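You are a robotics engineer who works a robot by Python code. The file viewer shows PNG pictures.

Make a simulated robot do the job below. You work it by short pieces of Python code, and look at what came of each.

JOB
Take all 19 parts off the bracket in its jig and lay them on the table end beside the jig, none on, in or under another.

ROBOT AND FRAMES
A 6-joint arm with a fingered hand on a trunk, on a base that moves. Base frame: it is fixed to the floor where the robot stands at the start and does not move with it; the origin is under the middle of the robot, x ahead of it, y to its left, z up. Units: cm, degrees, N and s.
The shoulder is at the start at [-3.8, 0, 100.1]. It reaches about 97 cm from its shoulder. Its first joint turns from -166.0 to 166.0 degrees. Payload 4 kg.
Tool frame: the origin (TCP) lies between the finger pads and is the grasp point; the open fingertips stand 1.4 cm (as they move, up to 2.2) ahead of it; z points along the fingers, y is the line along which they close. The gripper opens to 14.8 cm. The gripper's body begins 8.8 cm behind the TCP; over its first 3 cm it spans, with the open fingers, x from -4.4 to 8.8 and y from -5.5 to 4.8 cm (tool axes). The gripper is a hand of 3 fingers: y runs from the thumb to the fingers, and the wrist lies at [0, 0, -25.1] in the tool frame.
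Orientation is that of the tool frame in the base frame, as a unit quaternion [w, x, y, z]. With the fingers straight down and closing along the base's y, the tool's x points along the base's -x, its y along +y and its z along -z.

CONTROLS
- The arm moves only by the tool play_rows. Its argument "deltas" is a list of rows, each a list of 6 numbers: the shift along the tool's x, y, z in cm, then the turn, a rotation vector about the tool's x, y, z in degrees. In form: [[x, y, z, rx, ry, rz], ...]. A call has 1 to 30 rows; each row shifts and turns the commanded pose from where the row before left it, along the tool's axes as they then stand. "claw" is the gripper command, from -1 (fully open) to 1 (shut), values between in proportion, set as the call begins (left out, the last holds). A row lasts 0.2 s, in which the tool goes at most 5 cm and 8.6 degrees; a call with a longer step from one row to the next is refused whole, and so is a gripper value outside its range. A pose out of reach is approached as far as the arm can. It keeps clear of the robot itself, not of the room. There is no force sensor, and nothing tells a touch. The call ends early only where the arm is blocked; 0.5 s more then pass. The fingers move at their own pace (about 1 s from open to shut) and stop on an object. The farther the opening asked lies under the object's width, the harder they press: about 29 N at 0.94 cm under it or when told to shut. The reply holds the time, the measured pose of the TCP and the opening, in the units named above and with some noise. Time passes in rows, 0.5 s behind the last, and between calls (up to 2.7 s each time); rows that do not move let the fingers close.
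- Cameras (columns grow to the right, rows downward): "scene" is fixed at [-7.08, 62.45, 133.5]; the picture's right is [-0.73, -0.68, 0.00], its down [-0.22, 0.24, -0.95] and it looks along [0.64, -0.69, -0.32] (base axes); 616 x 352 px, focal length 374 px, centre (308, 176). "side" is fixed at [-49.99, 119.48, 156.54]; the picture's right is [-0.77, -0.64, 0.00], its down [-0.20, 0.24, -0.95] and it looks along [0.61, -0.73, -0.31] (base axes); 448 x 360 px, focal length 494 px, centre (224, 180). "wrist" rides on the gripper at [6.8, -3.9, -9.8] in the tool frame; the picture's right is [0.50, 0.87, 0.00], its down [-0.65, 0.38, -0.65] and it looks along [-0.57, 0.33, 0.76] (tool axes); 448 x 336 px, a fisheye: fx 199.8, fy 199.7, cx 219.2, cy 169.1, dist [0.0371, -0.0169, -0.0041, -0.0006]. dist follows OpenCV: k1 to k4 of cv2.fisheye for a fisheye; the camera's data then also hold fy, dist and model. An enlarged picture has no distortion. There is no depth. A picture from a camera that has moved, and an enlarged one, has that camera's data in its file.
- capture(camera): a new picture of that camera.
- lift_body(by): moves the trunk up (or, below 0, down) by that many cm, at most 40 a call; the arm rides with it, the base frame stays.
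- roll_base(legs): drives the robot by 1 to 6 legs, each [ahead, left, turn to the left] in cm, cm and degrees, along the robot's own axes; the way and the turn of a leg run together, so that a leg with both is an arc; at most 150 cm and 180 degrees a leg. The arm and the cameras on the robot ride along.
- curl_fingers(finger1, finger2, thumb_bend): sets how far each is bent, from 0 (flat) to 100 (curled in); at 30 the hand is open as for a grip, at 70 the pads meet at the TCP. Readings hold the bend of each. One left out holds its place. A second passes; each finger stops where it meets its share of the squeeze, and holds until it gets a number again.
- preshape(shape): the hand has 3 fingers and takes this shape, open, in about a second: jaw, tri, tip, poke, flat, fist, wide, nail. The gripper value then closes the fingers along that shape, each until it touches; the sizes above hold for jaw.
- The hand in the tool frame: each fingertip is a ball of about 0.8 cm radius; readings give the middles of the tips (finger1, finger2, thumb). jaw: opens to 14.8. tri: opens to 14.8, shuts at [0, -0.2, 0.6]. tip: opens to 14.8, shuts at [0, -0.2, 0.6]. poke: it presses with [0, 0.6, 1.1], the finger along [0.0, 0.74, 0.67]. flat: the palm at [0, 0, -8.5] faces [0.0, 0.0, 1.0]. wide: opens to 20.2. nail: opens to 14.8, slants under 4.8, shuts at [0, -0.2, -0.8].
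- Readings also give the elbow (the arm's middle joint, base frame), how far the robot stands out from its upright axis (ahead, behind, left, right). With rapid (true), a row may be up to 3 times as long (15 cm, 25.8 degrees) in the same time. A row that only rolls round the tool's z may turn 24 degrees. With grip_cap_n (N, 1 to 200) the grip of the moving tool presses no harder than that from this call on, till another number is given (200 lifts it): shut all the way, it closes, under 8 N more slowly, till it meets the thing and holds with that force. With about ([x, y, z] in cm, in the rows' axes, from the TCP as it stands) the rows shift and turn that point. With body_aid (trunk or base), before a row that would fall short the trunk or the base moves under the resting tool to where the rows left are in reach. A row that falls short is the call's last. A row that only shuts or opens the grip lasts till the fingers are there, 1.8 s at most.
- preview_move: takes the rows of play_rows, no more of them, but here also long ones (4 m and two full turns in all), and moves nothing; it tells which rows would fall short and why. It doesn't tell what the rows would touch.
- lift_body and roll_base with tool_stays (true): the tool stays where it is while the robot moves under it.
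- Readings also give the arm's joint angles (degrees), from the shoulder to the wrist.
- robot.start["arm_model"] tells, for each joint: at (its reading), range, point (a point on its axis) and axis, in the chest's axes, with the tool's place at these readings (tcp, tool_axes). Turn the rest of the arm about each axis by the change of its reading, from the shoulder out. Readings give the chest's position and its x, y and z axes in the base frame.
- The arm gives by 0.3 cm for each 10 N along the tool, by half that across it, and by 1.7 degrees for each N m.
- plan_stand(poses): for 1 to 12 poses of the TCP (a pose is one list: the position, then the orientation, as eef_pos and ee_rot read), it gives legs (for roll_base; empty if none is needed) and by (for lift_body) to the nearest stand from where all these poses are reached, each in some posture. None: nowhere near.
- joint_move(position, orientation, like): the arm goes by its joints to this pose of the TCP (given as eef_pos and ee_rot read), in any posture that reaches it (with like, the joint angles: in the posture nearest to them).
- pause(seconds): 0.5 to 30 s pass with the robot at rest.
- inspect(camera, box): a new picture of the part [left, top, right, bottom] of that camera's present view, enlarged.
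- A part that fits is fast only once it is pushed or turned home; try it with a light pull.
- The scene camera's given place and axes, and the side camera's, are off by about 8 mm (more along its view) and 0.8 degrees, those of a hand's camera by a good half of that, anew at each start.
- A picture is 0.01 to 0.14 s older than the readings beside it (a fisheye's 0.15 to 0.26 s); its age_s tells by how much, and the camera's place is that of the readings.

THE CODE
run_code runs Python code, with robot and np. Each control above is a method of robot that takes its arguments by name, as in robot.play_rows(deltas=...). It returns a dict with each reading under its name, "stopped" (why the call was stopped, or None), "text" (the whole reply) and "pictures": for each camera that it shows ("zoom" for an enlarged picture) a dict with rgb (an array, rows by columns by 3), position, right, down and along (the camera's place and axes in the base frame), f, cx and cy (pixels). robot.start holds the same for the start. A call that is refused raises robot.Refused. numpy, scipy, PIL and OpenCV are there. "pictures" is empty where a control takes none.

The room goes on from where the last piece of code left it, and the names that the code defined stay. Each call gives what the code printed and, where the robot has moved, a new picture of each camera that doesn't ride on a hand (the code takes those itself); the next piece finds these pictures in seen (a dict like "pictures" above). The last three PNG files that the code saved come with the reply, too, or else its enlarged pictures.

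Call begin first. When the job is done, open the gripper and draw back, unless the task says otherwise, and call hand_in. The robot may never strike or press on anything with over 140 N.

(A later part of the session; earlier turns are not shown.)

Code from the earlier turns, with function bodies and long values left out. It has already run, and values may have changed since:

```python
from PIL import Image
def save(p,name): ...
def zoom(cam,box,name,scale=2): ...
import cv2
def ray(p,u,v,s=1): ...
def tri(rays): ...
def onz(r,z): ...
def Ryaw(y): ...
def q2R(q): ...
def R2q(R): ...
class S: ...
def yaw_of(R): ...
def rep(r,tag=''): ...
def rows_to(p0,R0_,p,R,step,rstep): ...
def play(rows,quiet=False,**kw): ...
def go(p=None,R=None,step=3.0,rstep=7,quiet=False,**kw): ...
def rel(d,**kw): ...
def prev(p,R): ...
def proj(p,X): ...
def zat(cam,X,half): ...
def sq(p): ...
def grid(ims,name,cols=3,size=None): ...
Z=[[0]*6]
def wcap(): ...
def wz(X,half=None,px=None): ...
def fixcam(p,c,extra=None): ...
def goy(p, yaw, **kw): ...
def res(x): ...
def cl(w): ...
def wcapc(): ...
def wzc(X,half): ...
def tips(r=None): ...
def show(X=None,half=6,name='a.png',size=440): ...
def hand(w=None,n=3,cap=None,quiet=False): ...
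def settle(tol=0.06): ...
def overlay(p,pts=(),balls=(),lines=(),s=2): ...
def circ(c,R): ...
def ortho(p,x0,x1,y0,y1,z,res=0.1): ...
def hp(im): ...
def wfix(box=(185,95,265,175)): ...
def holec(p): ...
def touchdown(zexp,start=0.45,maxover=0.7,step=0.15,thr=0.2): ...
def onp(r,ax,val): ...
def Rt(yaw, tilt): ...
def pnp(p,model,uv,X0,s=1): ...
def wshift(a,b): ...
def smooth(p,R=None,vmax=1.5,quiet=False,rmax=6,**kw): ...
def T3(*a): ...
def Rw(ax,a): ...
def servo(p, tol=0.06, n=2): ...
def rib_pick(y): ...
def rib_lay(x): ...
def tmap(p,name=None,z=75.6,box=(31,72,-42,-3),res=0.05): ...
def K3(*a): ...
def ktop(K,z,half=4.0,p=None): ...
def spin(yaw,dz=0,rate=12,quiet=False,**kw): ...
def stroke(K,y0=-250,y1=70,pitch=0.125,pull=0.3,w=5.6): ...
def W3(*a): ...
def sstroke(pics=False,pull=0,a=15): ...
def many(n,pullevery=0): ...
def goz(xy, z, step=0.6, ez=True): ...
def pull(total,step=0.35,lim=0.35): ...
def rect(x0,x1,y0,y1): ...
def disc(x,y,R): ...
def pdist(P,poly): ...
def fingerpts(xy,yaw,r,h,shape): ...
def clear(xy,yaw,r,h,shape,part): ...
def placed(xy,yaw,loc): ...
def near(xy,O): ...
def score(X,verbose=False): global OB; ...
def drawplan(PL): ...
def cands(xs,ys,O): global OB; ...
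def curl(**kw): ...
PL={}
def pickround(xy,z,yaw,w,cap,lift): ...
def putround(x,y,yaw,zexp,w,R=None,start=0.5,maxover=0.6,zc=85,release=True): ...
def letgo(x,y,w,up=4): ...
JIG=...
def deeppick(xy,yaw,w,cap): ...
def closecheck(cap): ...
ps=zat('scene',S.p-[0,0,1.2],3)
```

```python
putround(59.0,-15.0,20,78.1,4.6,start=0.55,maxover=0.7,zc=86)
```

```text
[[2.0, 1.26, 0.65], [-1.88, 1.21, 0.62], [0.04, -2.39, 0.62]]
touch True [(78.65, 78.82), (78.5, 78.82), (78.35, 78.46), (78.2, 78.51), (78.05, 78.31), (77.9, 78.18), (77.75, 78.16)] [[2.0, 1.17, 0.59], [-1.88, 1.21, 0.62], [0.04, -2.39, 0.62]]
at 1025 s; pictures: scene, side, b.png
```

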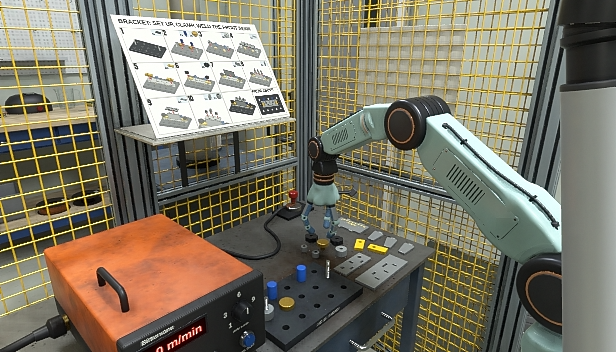

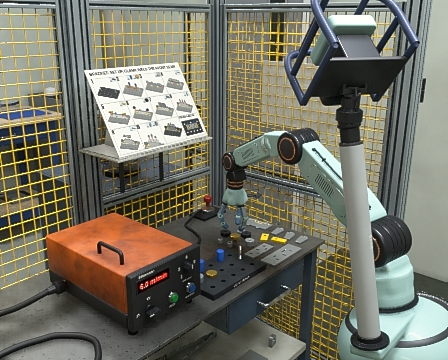

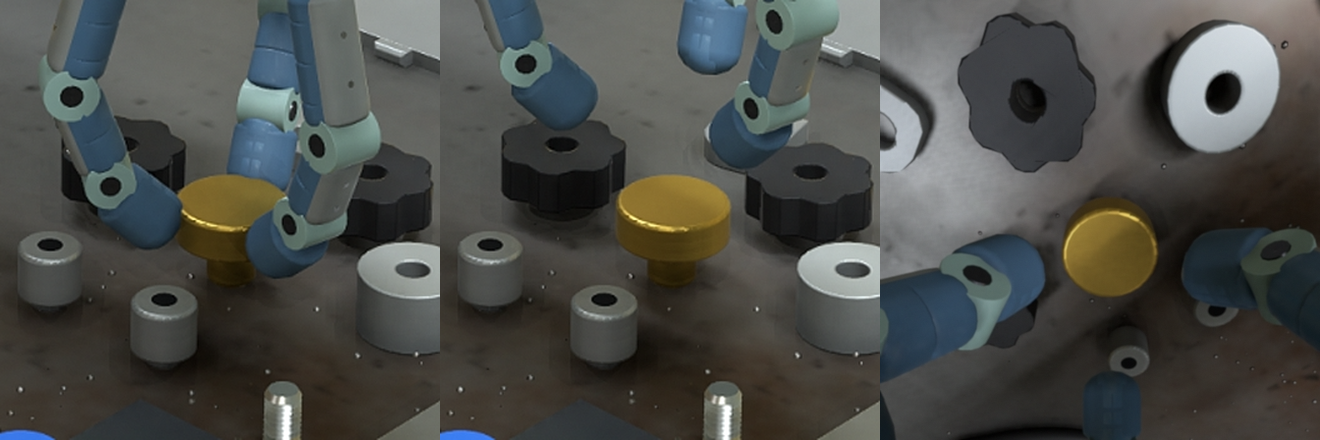

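```python
def deeppick(xy,yaw,w,cap):
    if S.p[2]<86: smooth([S.p[0],S.p[1],87],quiet=True)
    smooth([*xy,86.5],Ryaw(yaw),vmax=3,quiet=True,claw=cl(w));S.yaw=yaw
    smooth([*xy,80.0],vmax=1.5,quiet=True);r=settle();e=np.array(r['eef_pos'])-S.p
    go(S.p-[e[0]*.8,e[1]*.8,0],quiet=True)
    go([S.p[0],S.p[1],78.7],step=0.4,quiet=True);settle();rep(S.last)
    if S.last['eef_pos'][2]-S.p[2]>0.4: show();return False
    go([S.p[0],S.p[1],78.27],step=0.2,quiet=True);settle();rep(S.last)
    if S.last['eef_pos'][2]>78.6: show();return False
    closecheck(cap);return True
deeppick((45.63,13.07),10,4.9,12)
```

```text
t 1034.2 p [45.71 12.97 78.84] err [0.1  0.03 0.14] rot [-0.13  0.22  0.21] yaw 10.2 w 4.99 bend [57.0, 57.0, 56.0] j7 -81.7 
 t 1035.6 p [45.59 13.03 78.5 ] err [-0.02  0.09  0.23] rot [-0.13  0.22  0.21] yaw 10.2 w 4.99 bend [57.0, 57.0, 56.0] j7 -81.7 
 t 1037.4 p [45.66 13.08 78.52] err [0.05 0.14 0.25] rot [-0.13  0.22  0.21] yaw 10.2 w 3.31 bend [62.0, 62.0, 61.0] j7 -81.6 
tips tool [[2.15, 1.2, 0.53], [-1.98, 1.15, 0.53], [-0.04, -2.29, 0.44]]
tips world [[43.33, 13.88, 78.0], [47.4, 14.56, 77.98], [46.1, 10.83, 78.08]]
pull [0.1, 0.27, 0.2] [[1.98, 1.22, 0.55], [-1.98, 1.15, 0.53], [-0.04, -2.29, 0.44]]
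[[1.98, 1.22, 0.55], [-1.98, 1.15, 0.53], [-0.04, -2.29, 0.44]]
[-0.2   2.39]
at 1041 s; pictures: scene, side, a.png
```

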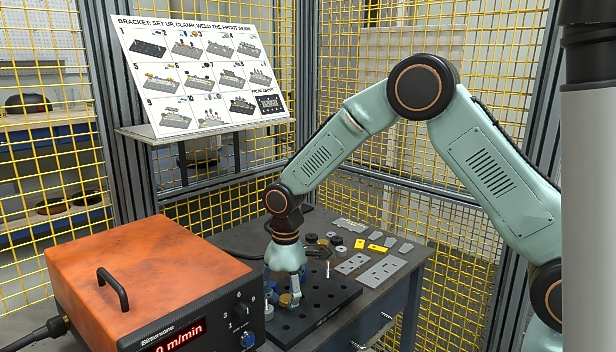

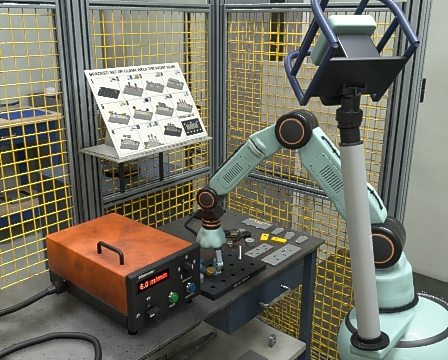

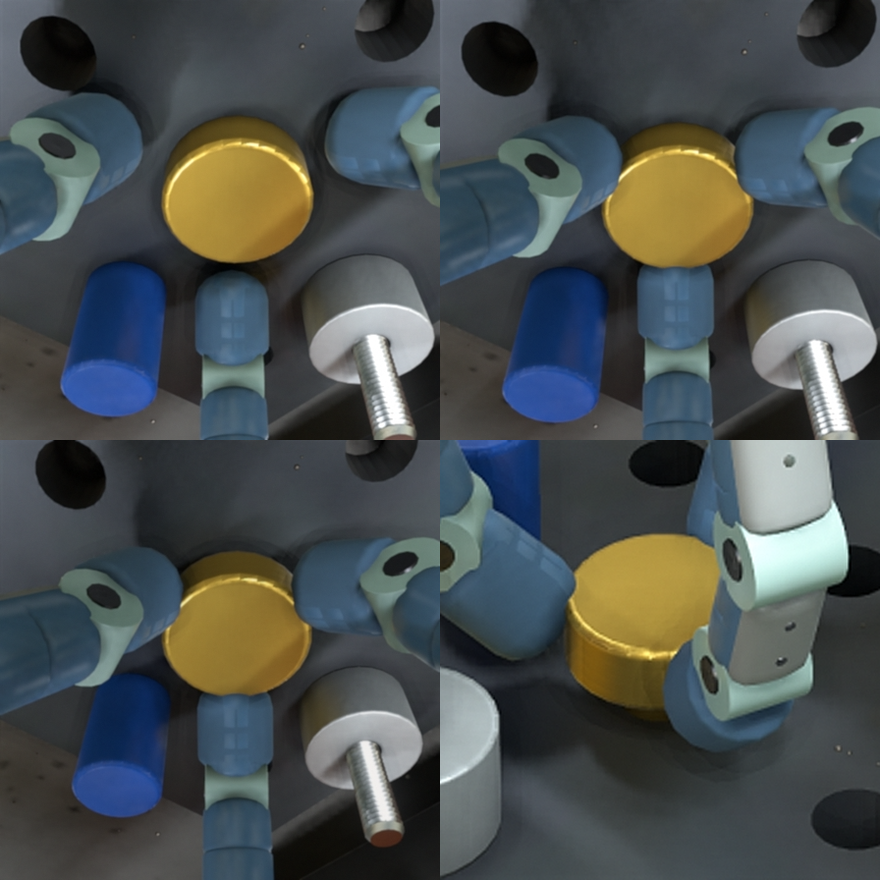

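```python
def creep(t=4,dz=0.1):
    u,v=proj(wcapc(),S.p+[0,0,dz])[0];B=[int(u-35),int(v-35),int(u+35),int(v+35)]
    a=wfix(B);S.last=robot.pause(seconds=t);b=wfix(B)
    def cen(p):
        x=p['rgb'].astype(int);m=(x[...,0]-x[...,2]>45)&(x[...,0]>90);ys,xs=np.nonzero(m);return np.array([xs.mean(),ys.mean(),m.sum()])
    print(cen(a),cen(b),S.last['fingertips']);grid([a['rgb'],b['rgb']],'a.png')
creep()
```

```text
[  239.32   190.54 84082.  ] [  236.97   191.03 83816.  ] [[1.97, 1.13, 0.67], [-2.03, 1.1, 0.55], [-0.04, -2.29, 0.44]]
at 1045 s; pictures: scene, side, a.png
```

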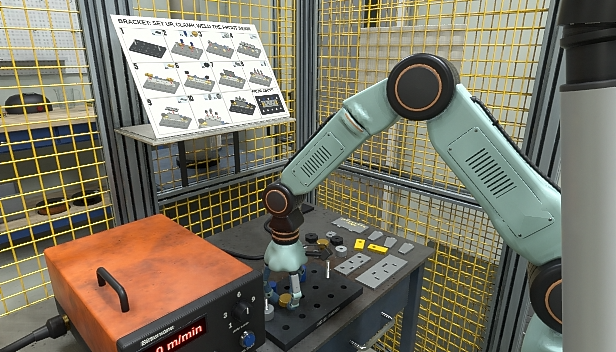

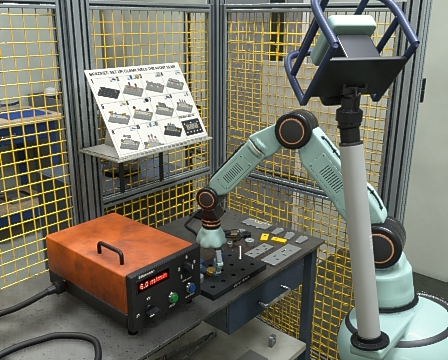

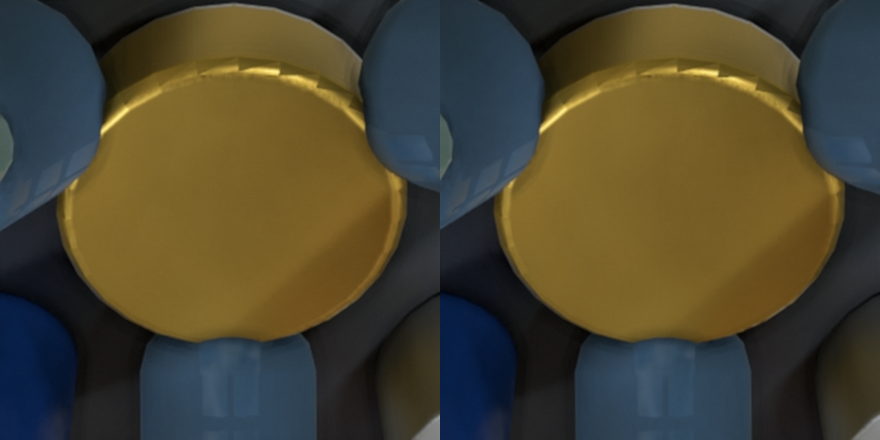

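```python
pull(2.0);smooth(S.p+[0,0,5],quiet=True)
if putround(52.8,-10.8,-60,78.2,4.6,start=0.55,maxover=0.7,zc=86.5):
    smooth(S.p+[0,0,5],quiet=True)
    smooth([46.37,12,87],Ryaw(0),vmax=3,quiet=True);S.yaw=0
    pickround([46.37,18.57],78.75,0,4.7,15,5.4)
```

```text
pull [0.15, 0.06, 0.21, 0.25, 0.18, 0.28] [[2.06, 1.1, 0.57], [-2.02, 1.1, 0.45], [0.01, -2.33, 0.51]]
[[2.18, 1.11, 0.67], [-2.02, 1.1, 0.45], [0.01, -2.33, 0.51]]
touch True [(78.75, 78.98), (78.6, 78.91), (78.45, 78.59), (78.3, 78.6), (78.15, 78.26), (78.0, 78.31), (77.85, 78.14), (77.7, 78.09)] [[2.14, 1.1, 0.46], [-2.01, 1.14, 0.52], [0.01, -2.33, 0.51]]
want [46.37, 18.57, 78.75] at [46.27, 18.49, 78.91]
 t 1081.4 p [46.26 18.49 78.9 ] err [-0.16  0.02  0.31] rot [-0.   -0.    0.23] yaw 0.2 w 2.91 bend [62.0, 62.0, 62.0] j7 -65.3 
tips tool [[1.91, 1.05, 0.59], [-1.92, 1.02, 0.64], [-0.01, -2.09, 0.48]]
tips world [[44.35, 19.53, 78.31], [48.18, 19.52, 78.26], [46.28, 16.4, 78.42]]
pull [0.23, 0.34, 0.35, 0.32, 0.2, 0.19, 0.23, 0.21, 0.25, 0.31, 0.27, 0.26, 0.17, 0.24, 0.27, 0.3] [[1.95, 1.19, 0.51], [-1.93, 1.27, 0.59], [-0.06, -1.96, 0.47]]
at 1094 s; pictures: scene, side, b.png, a.png
```

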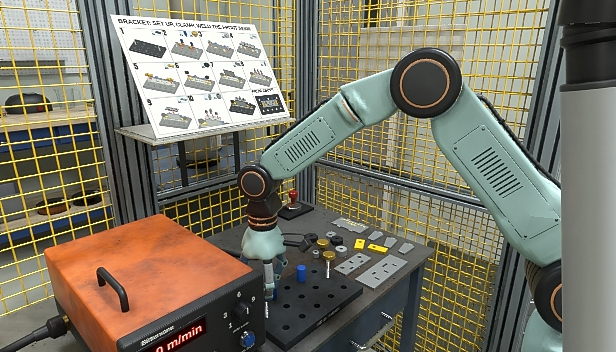

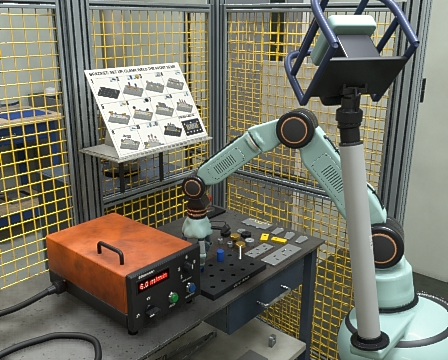

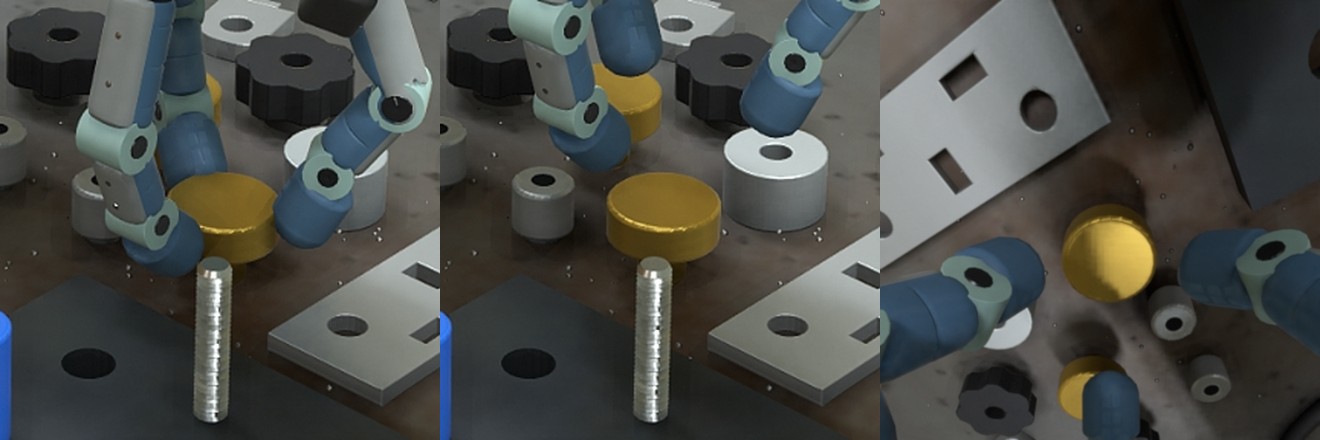

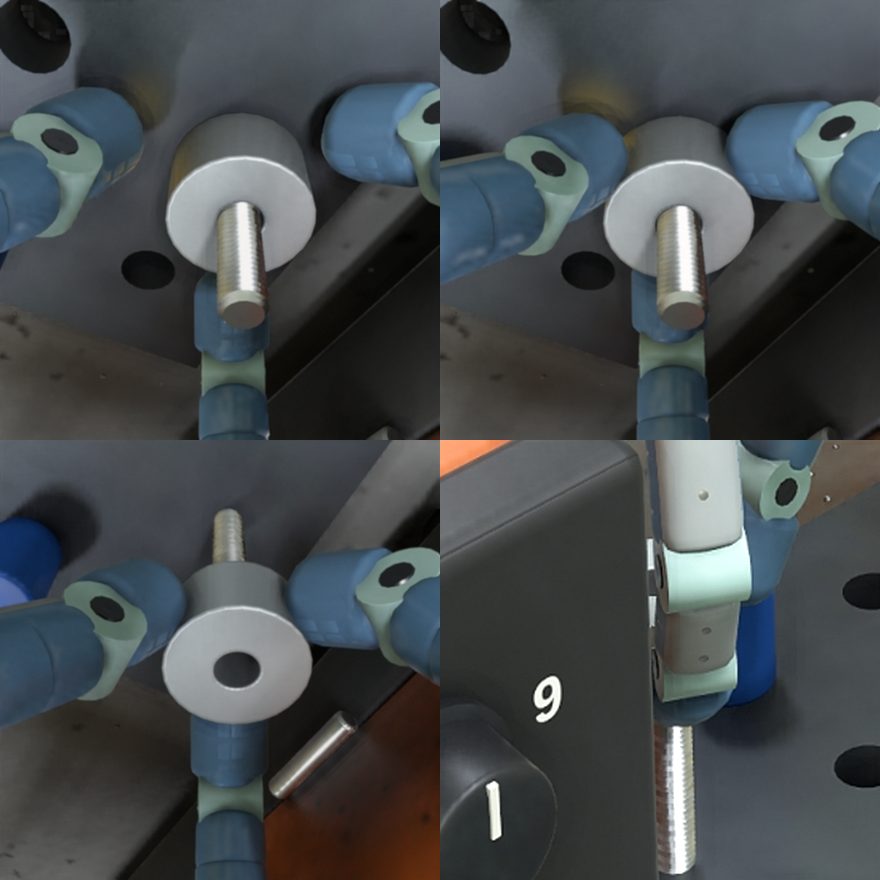

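```python
smooth(S.p+[0,0,2],quiet=True);smooth([47,10,86.5],vmax=2,quiet=True)
if putround(*PL['spL'],76.9,4.2,zc=85):
    smooth(S.p+[0,0,6],quiet=True)
    pickround([50.66,13.08],80.05,-30,4.0,12,2.6)
```

```text
[[1.87, 1.16, 0.54], [-1.93, 1.27, 0.59], [-0.06, -1.96, 0.47]]
touch True [(77.4, 77.65), (77.25, 77.44), (77.1, 77.17), (76.95, 77.12), (76.8, 77.11), (76.65, 76.9), (76.5, 76.77), (76.35, 76.73)] [[1.87, 1.16, 0.54], [-1.85, 1.26, 0.49], [-0.06, -1.96, 0.47]]
want [50.66, 13.08, 80.05] at [50.63, 13.18, 80.17]
 t 1127.9 p [50.62 13.19 80.13] err [0.06 0.07 0.24] rot [0.17 0.19 0.57] yaw -29.4 w 2.15 bend [66.0, 65.0, 63.0] j7 -44.3 
tips tool [[1.28, 0.82, 0.56], [-1.51, 0.8, 0.48], [-0.03, -1.92, 0.5]]
tips world [[49.91, 14.53, 79.58], [52.33, 13.15, 79.64], [49.7, 11.5, 79.63]]
pull [0.08, 0.23, 0.25, 0.17, 0.24, 0.11, 0.2, 0.34] [[1.33, 0.69, 0.61], [-1.51, 0.8, 0.48], [0.02, -1.89, 0.52]]
at 1133 s; pictures: scene, side, b.png, a.png
```

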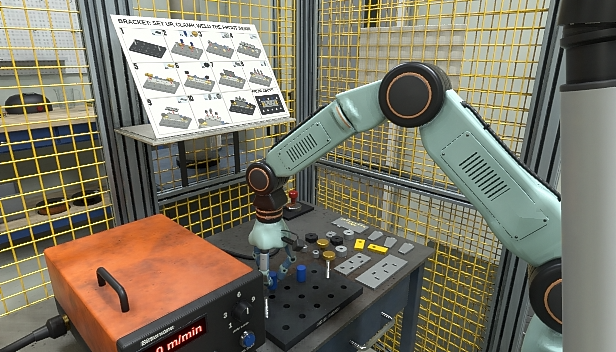

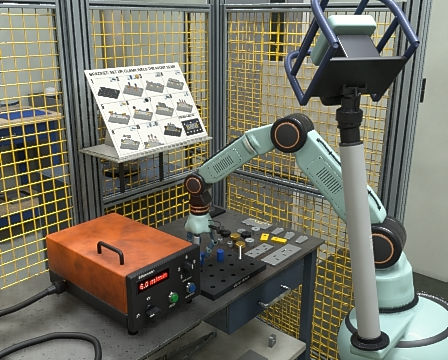

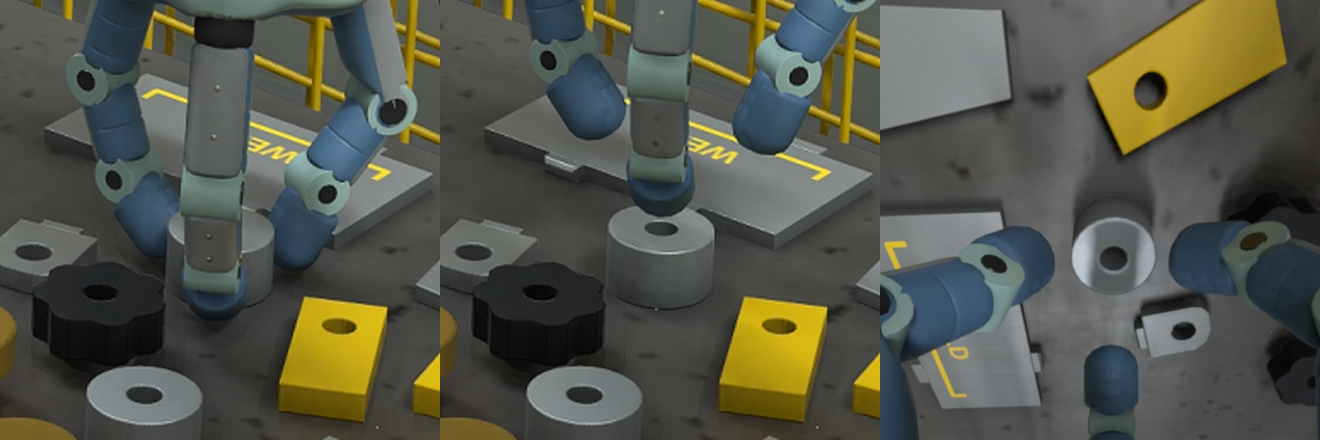

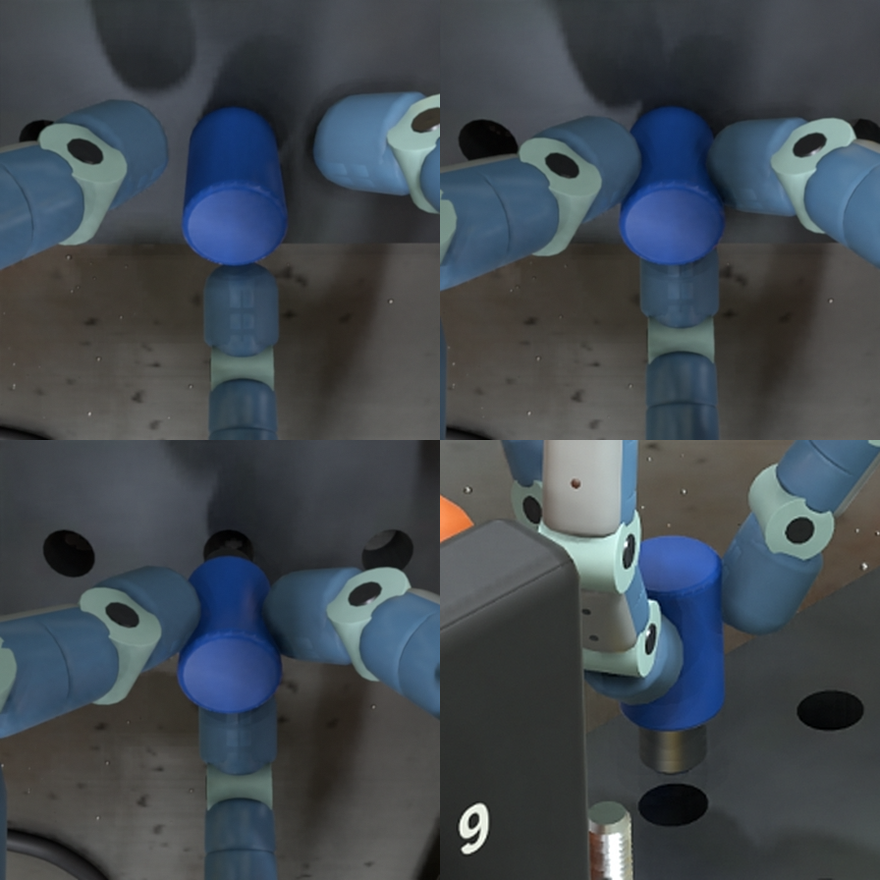

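```python
smooth(S.p+[0,0,5],quiet=True)
smooth([60,-4,87],vmax=2.5,quiet=True)
print(prev([66.4,-11.2,84],-30).split('fingertips')[0])
smooth([66.4,-11.2,84],vmax=2)
smooth([66.4,-11.2,81.5],vmax=1.2);print(S.last['fingertips'])
hit=touchdown(79.8,start=0.5,maxover=0.7)
show([66.4,-11.2,78],half=5)
```

```text
every row is in reach

 t 1139.5 p [ 66.57 -11.06  84.23] err [0.17 0.14 0.23] rot [-0.22  0.06  0.45] yaw -29.5 w 2.12 bend [66.0, 66.0, 63.0] j7 -69.7 
 t 1140.8 p [ 66.61 -10.9   81.74] err [0.21 0.3  0.24] rot [-0.22  0.06  0.45] yaw -29.5 w 2.12 bend [66.0, 66.0, 63.0] j7 -69.7 
[[1.33, 0.69, 0.61], [-1.51, 0.8, 0.48], [0.0, -1.94, 0.52]]
touch True [(80.3, 80.65), (80.15, 80.4), (80.0, 80.28), (79.85, 80.07), (79.7, 79.92), (79.55, 79.74), (79.4, 79.59), (79.25, 79.55), (79.1, 79.54)] [[1.31, 0.71, 0.49], [-1.51, 0.8, 0.48], [-0.03, -1.9, 0.47]]
at 1152 s; pictures: scene, side, a.png
```

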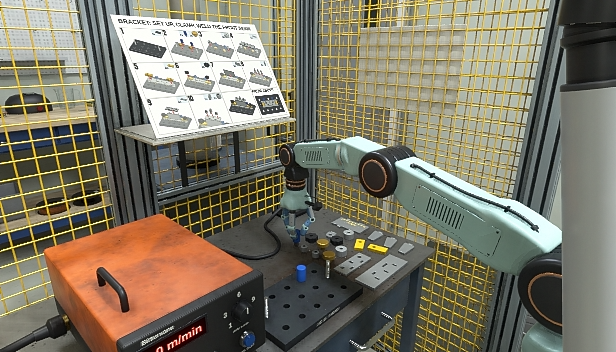

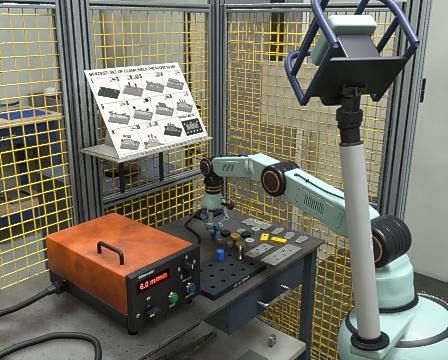

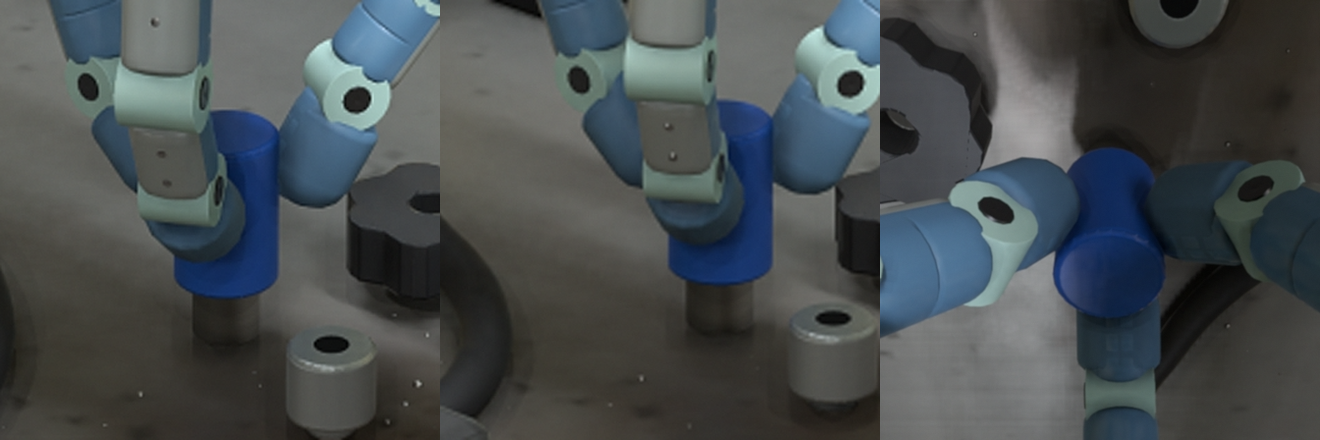

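```python
play(Z*2,grip_cap_n=4,quiet=True)
letgo(66.4,-11.2,3.8,up=3.5)
smooth([60,-4,87],vmax=2,quiet=True)
Rp=Rw('y',-10)@Ryaw(-30)
C=np.array([50.63,3.06,79.45]);P=C-0.6*Rp[:,2]
OB=JIG;print(clear((50.63,3.06),-30,2.8,4.3,'jaw',disc(50.63,3.06,1.2)))
smooth([P[0],P[1],86],Rp,vmax=2.5,quiet=True,claw=cl(4.0))
smooth([P[0],P[1],82.5],vmax=1.5,quiet=True)
goz(P[:2],P[2]-0.1);a=wzc(S.p,5)['rgb']
hand(None,n=5,cap=12);S.zg=S.last['eef_pos'][2];b=wzc(S.p,5)['rgb']
pull(2.6)
grid([a,b,sq(zat('side',S.p-[0,0,2],5)),sq(zat('scene',S.p-[0,0,2],5))],'a.png',cols=2)
```

```text
((0.65, 'pR'), (0.0, 'pR'))
want [np.float64(50.525811093399845), np.float64(3.06), np.float64(79.94088465180734)] at [50.41, 2.96, 80.05]
 t 1166.9 p [50.5   3.09 79.97] err [0.03 0.19 0.19] rot [-0.01  0.37  0.45] yaw -29.2 w 2.11 bend [65.0, 65.0, 65.0] j7 -55.1 
tips tool [[1.57, 0.88, 0.54], [-1.57, 0.89, 0.46], [-0.04, -1.7, 0.5]]
tips world [[49.67, 4.63, 79.28], [52.36, 3.09, 79.82], [49.79, 1.59, 79.34]]
pull [0.16, 0.26, 0.22, 0.24, 0.25, 0.29, 0.26, 0.29] [[1.64, 0.84, 0.46], [-1.57, 0.89, 0.46], [-0.04, -1.7, 0.5]]
at 1172 s; pictures: scene, side, b.png, a.png
```

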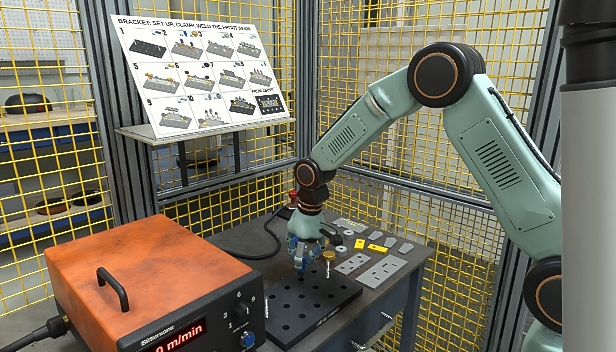

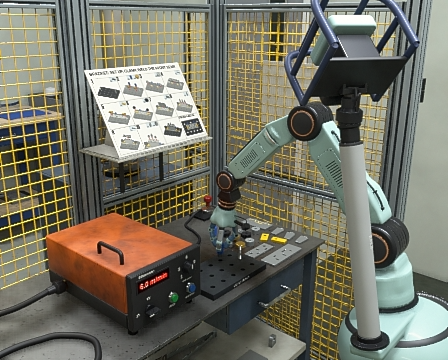

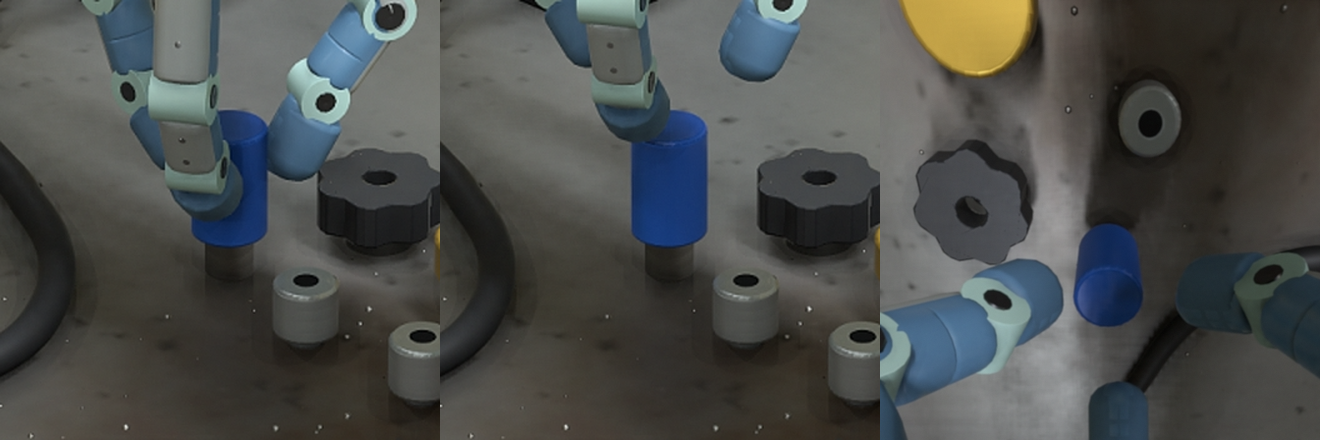

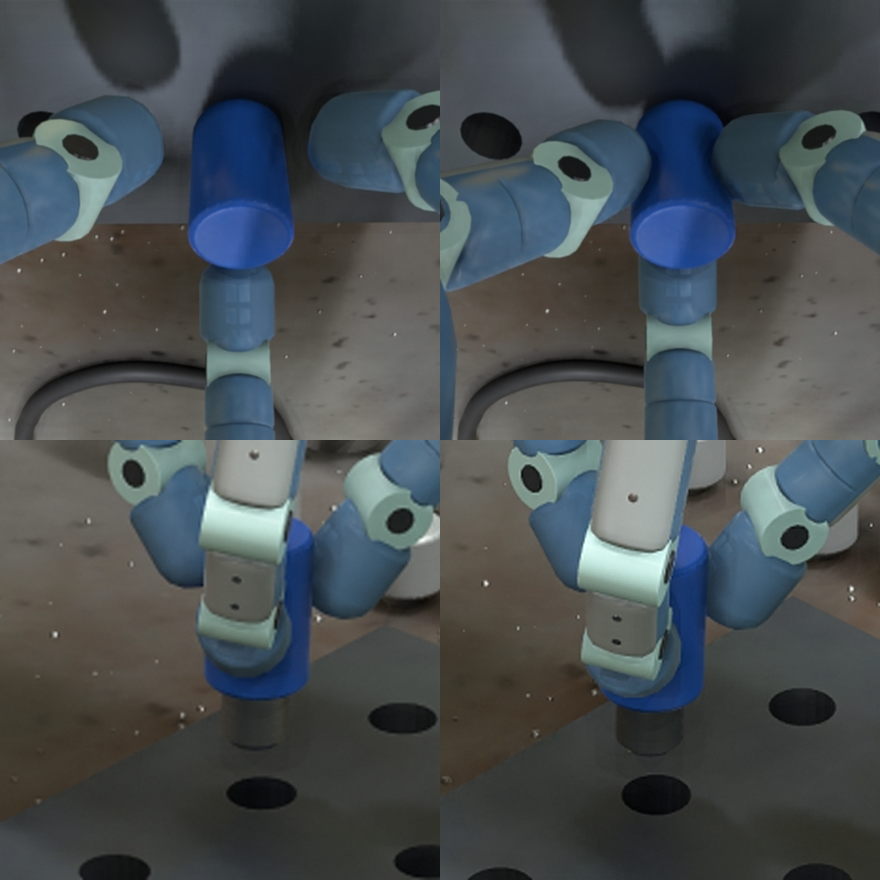

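```python
smooth(S.p+[0,0,5],quiet=True)
smooth([60,-18,87],vmax=2.5,quiet=True)
print(prev([66.8,-21.2,84],Rp).split('fingertips')[0])
smooth([66.8,-21.2,84],vmax=2,quiet=True)
smooth([66.8,-21.2,80.6],vmax=1.2);settle();print(S.last['fingertips'])
X=S.p+[0.1,0,-2]
ps=zat('scene',X,4);pw=wzc(X,4)
L=[np.array([X+[dx,dy,-2.6],X+[dx,dy,2.6]]) for dx,dy in ((0.88,0.82),(-0.88,-0.82))]
Image.fromarray(overlay(ps,lines=L)).save('a.png')
L=[circ(S.p+[0.1,0,0.63],1.2),circ(S.p+[0.1,0,-2.84],1.2)]
Image.fromarray(overlay(pw,lines=L)).save('b.png')
```

```text
every row is in reach

 t 1179.5 p [ 67.02 -20.98  80.86] err [0.22 0.22 0.26] rot [-0.05  0.26  0.58] yaw -29.1 w 2.06 bend [65.0, 65.0, 65.0] j7 -80.8 
[[1.64, 0.84, 0.46], [-1.55, 0.8, 0.55], [-0.04, -1.7, 0.5]]
at 1180 s; pictures: scene, side, a.png, b.png
```

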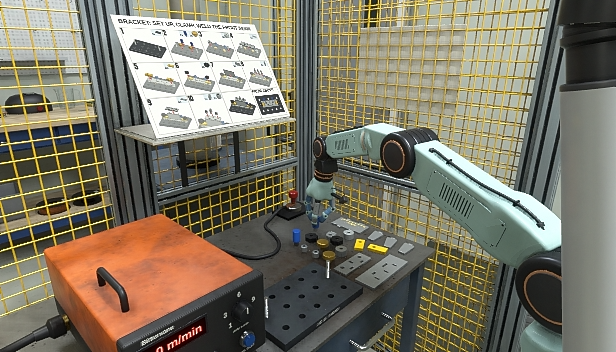

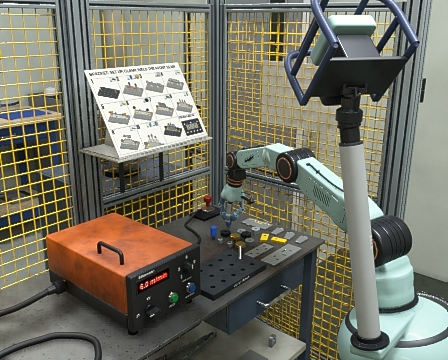

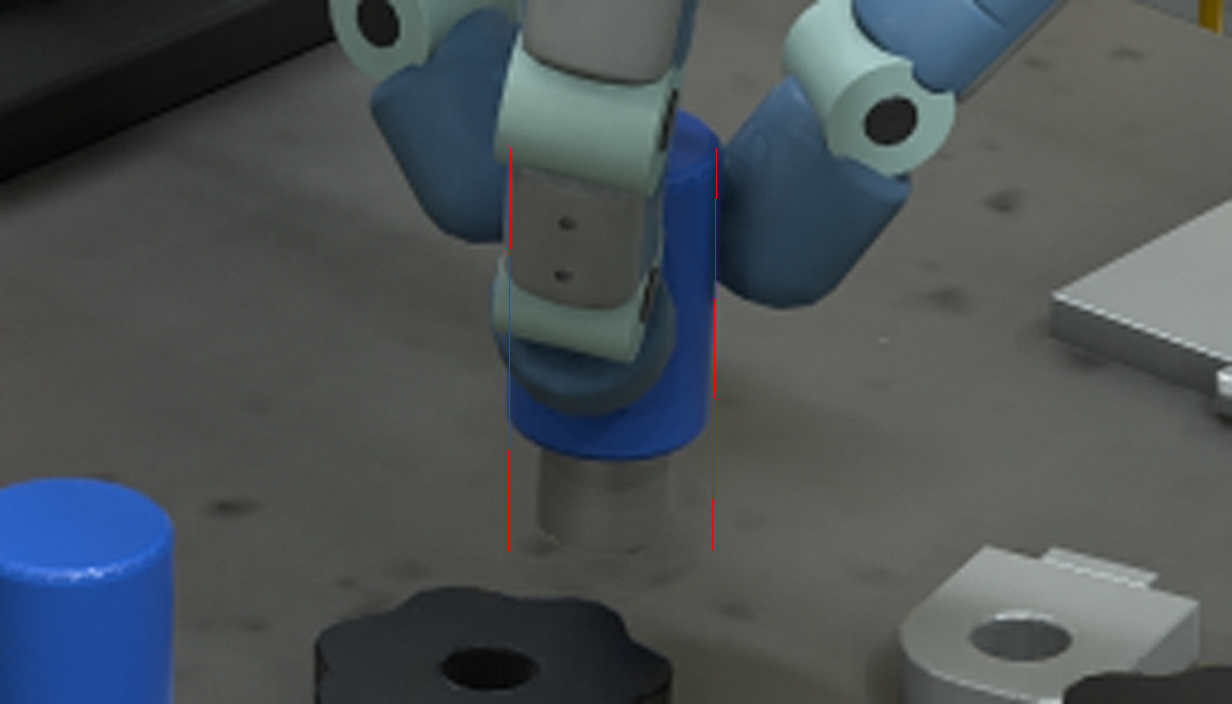

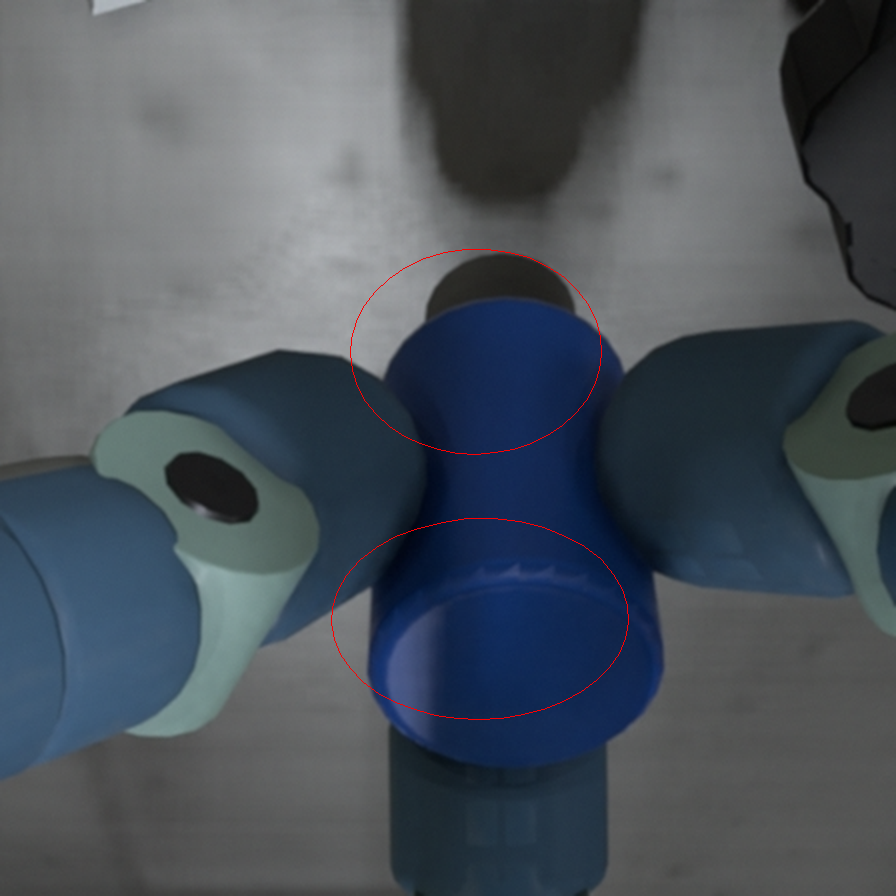

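```python
print(prev([66.7,-21.2,79.5],Rw('y',-7)@Ryaw(-30)).split('fingertips')[0])
go([66.7,-21.2,80.5],Rw('y',-7)@Ryaw(-30),rstep=1.5)
if touchdown(79.4,start=0.5,maxover=0.7):
    ps=zat('scene',X-[0,0,1],4);Image.fromarray(ps['rgb']).save('a.png')
    play(Z*2,grip_cap_n=4,quiet=True)
    letgo(66.8,-21.2,3.9,up=3.5)
```

```text
every row is in reach

 t 1180.8 p [ 67.06 -20.96  80.7 ] err [0.36 0.24 0.2 ] rot [ 0.18 -0.18  0.52] yaw -29.3 w 2.06 bend [65.0, 65.0, 65.0] j7 -79.7 
touch True [(79.9, 80.06), (79.75, 79.9), (79.6, 79.74), (79.45, 79.56), (79.3, 79.39), (79.15, 79.43), (79.0, 79.44)] [[1.5, 0.91, 0.39], [-1.56, 0.89, 0.5], [-0.01, -1.57, 0.44]]
at 1192 s; pictures: scene, side, a.png, b.png
```

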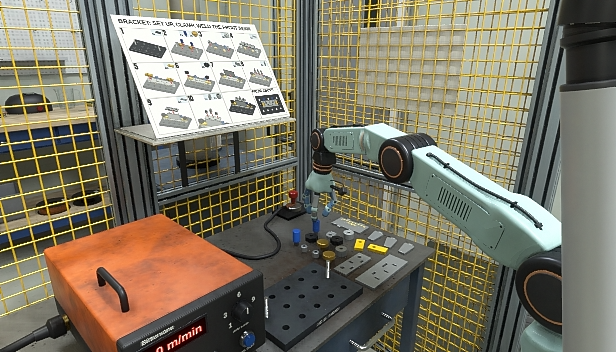

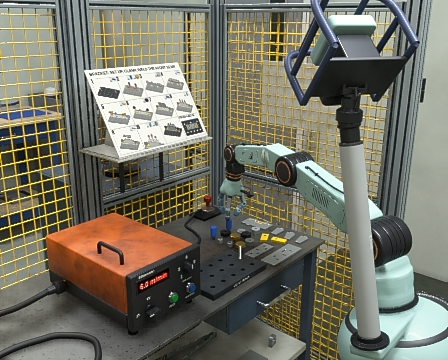

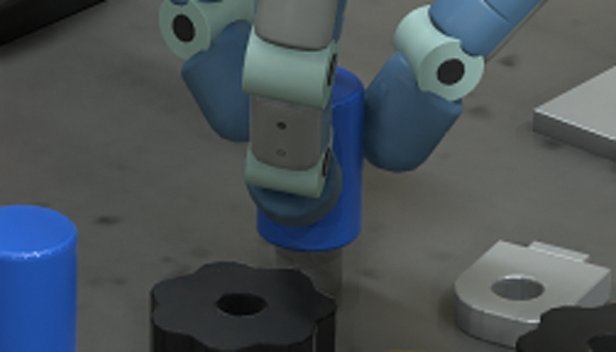

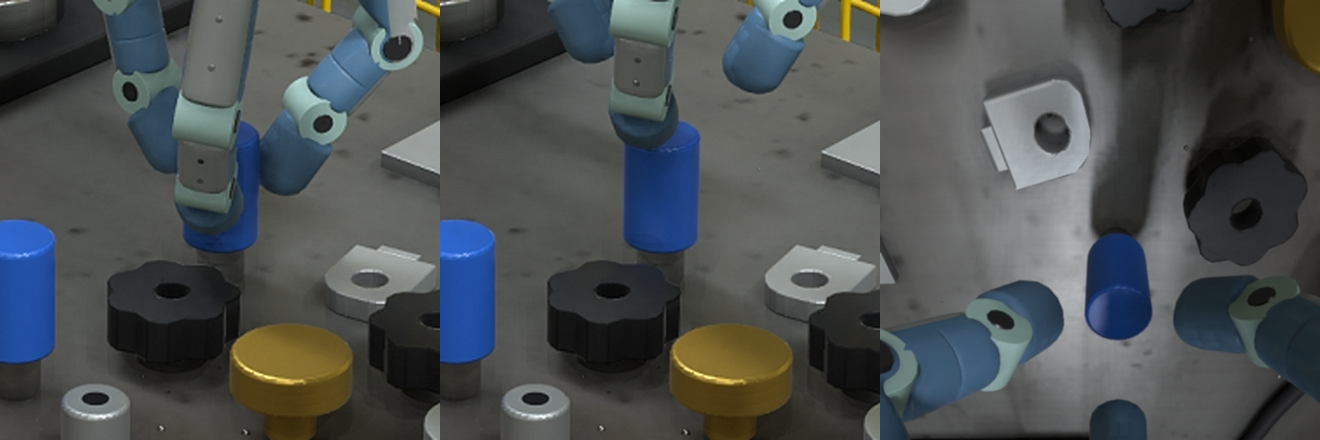

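```python
smooth(S.p+[-1.5,0,3],vmax=1.5,quiet=True)
smooth([57,-21,103],Ryaw(-30),vmax=3,quiet=True);hand(14.8,n=5,cap=200,quiet=True);S.last=robot.pause(seconds=1)
m1=wzc([51,-21,75],27)
S.last=robot.pause(seconds=25)
m2=wzc([51,-21,75],27)
Image.fromarray(m2['rgb']).resize((1000,1000),Image.LANCZOS).save('a.png')
d=np.abs(cv2.GaussianBlur(m1['rgb'].astype(np.float32),(0,0),1.5)-cv2.GaussianBlur(m2['rgb'].astype(np.float32),(0,0),1.5)).max(2);print('max change',d.max(),(d>25).sum())
smooth([30,-20,110],Ryaw(0),vmax=3);S.yaw=0
zoom('scene',[255,205,435,352],'b.png')
zoom('side',[110,235,270,345],'c.png')
```

```text
max change 9.926842 0
 t 1226.8 p [ 30.33 -19.95 110.27] err [0.33 0.05 0.27] rot [-0.23 -0.11  0.34] yaw 0.3 w 14.66 bend [30.0, 30.0, 31.0] j7 -127.9
at 1227 s; pictures: scene, side, a.png, b.png, c.png
```

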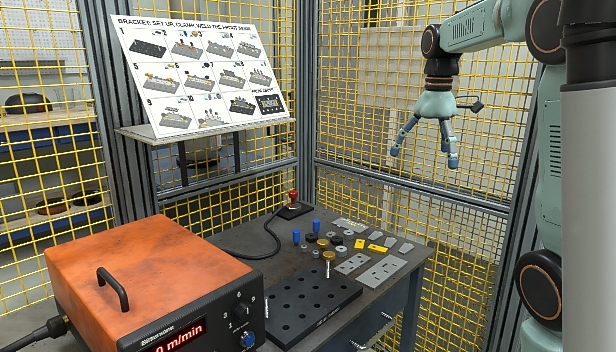

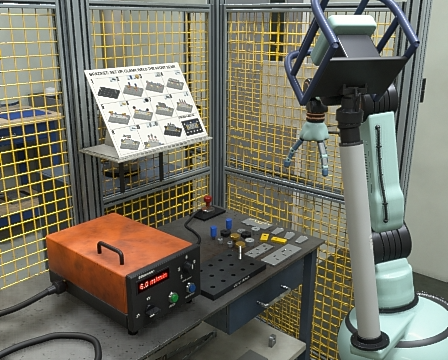

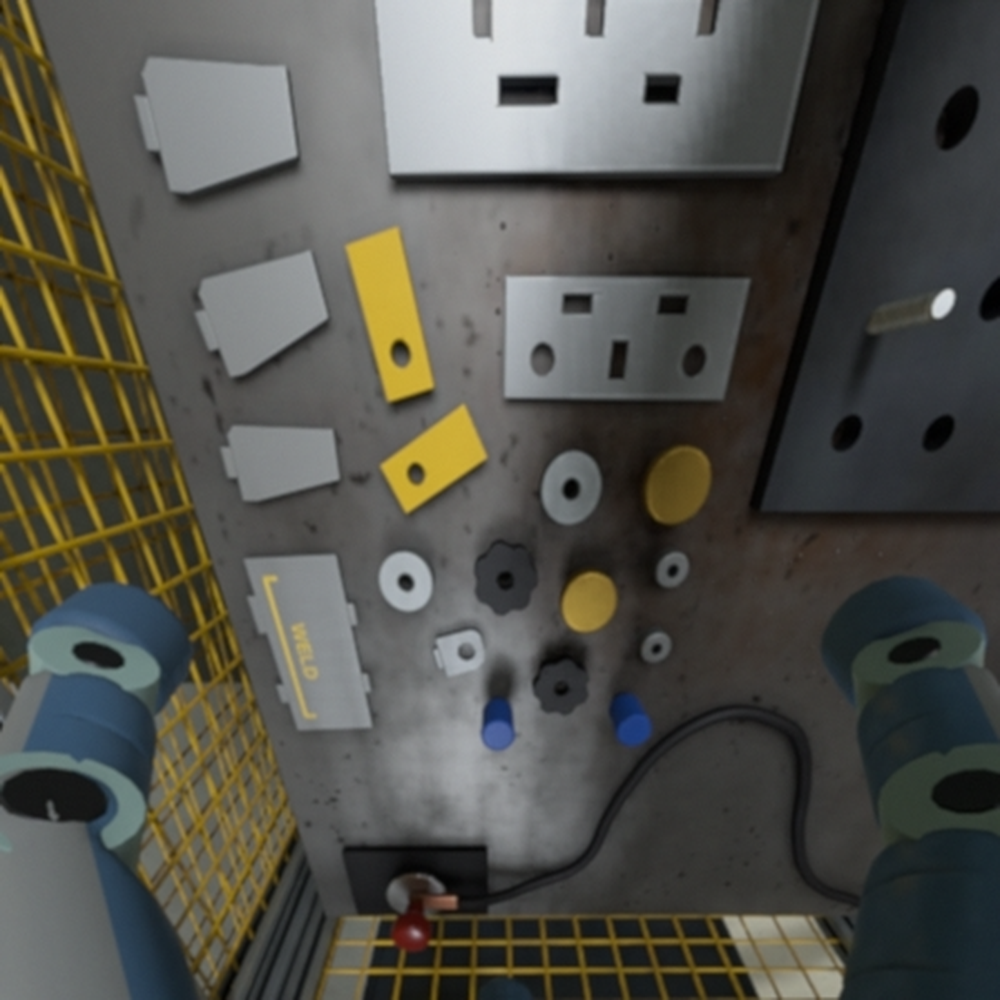

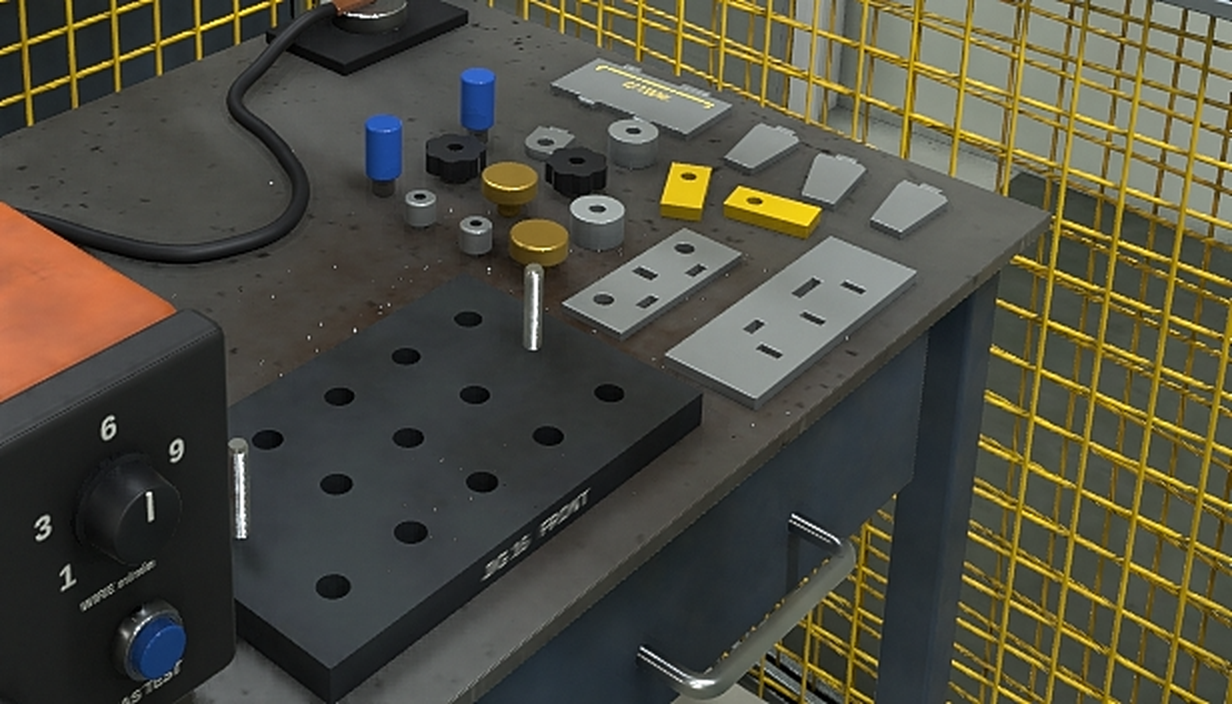

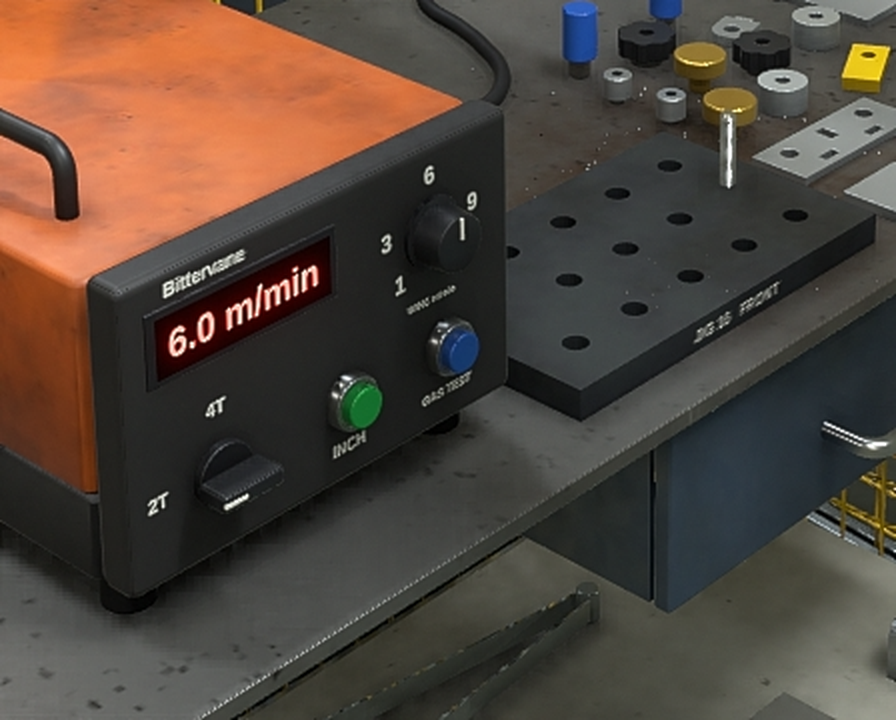

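Request:
hand_in()

```text
Handed in.
```

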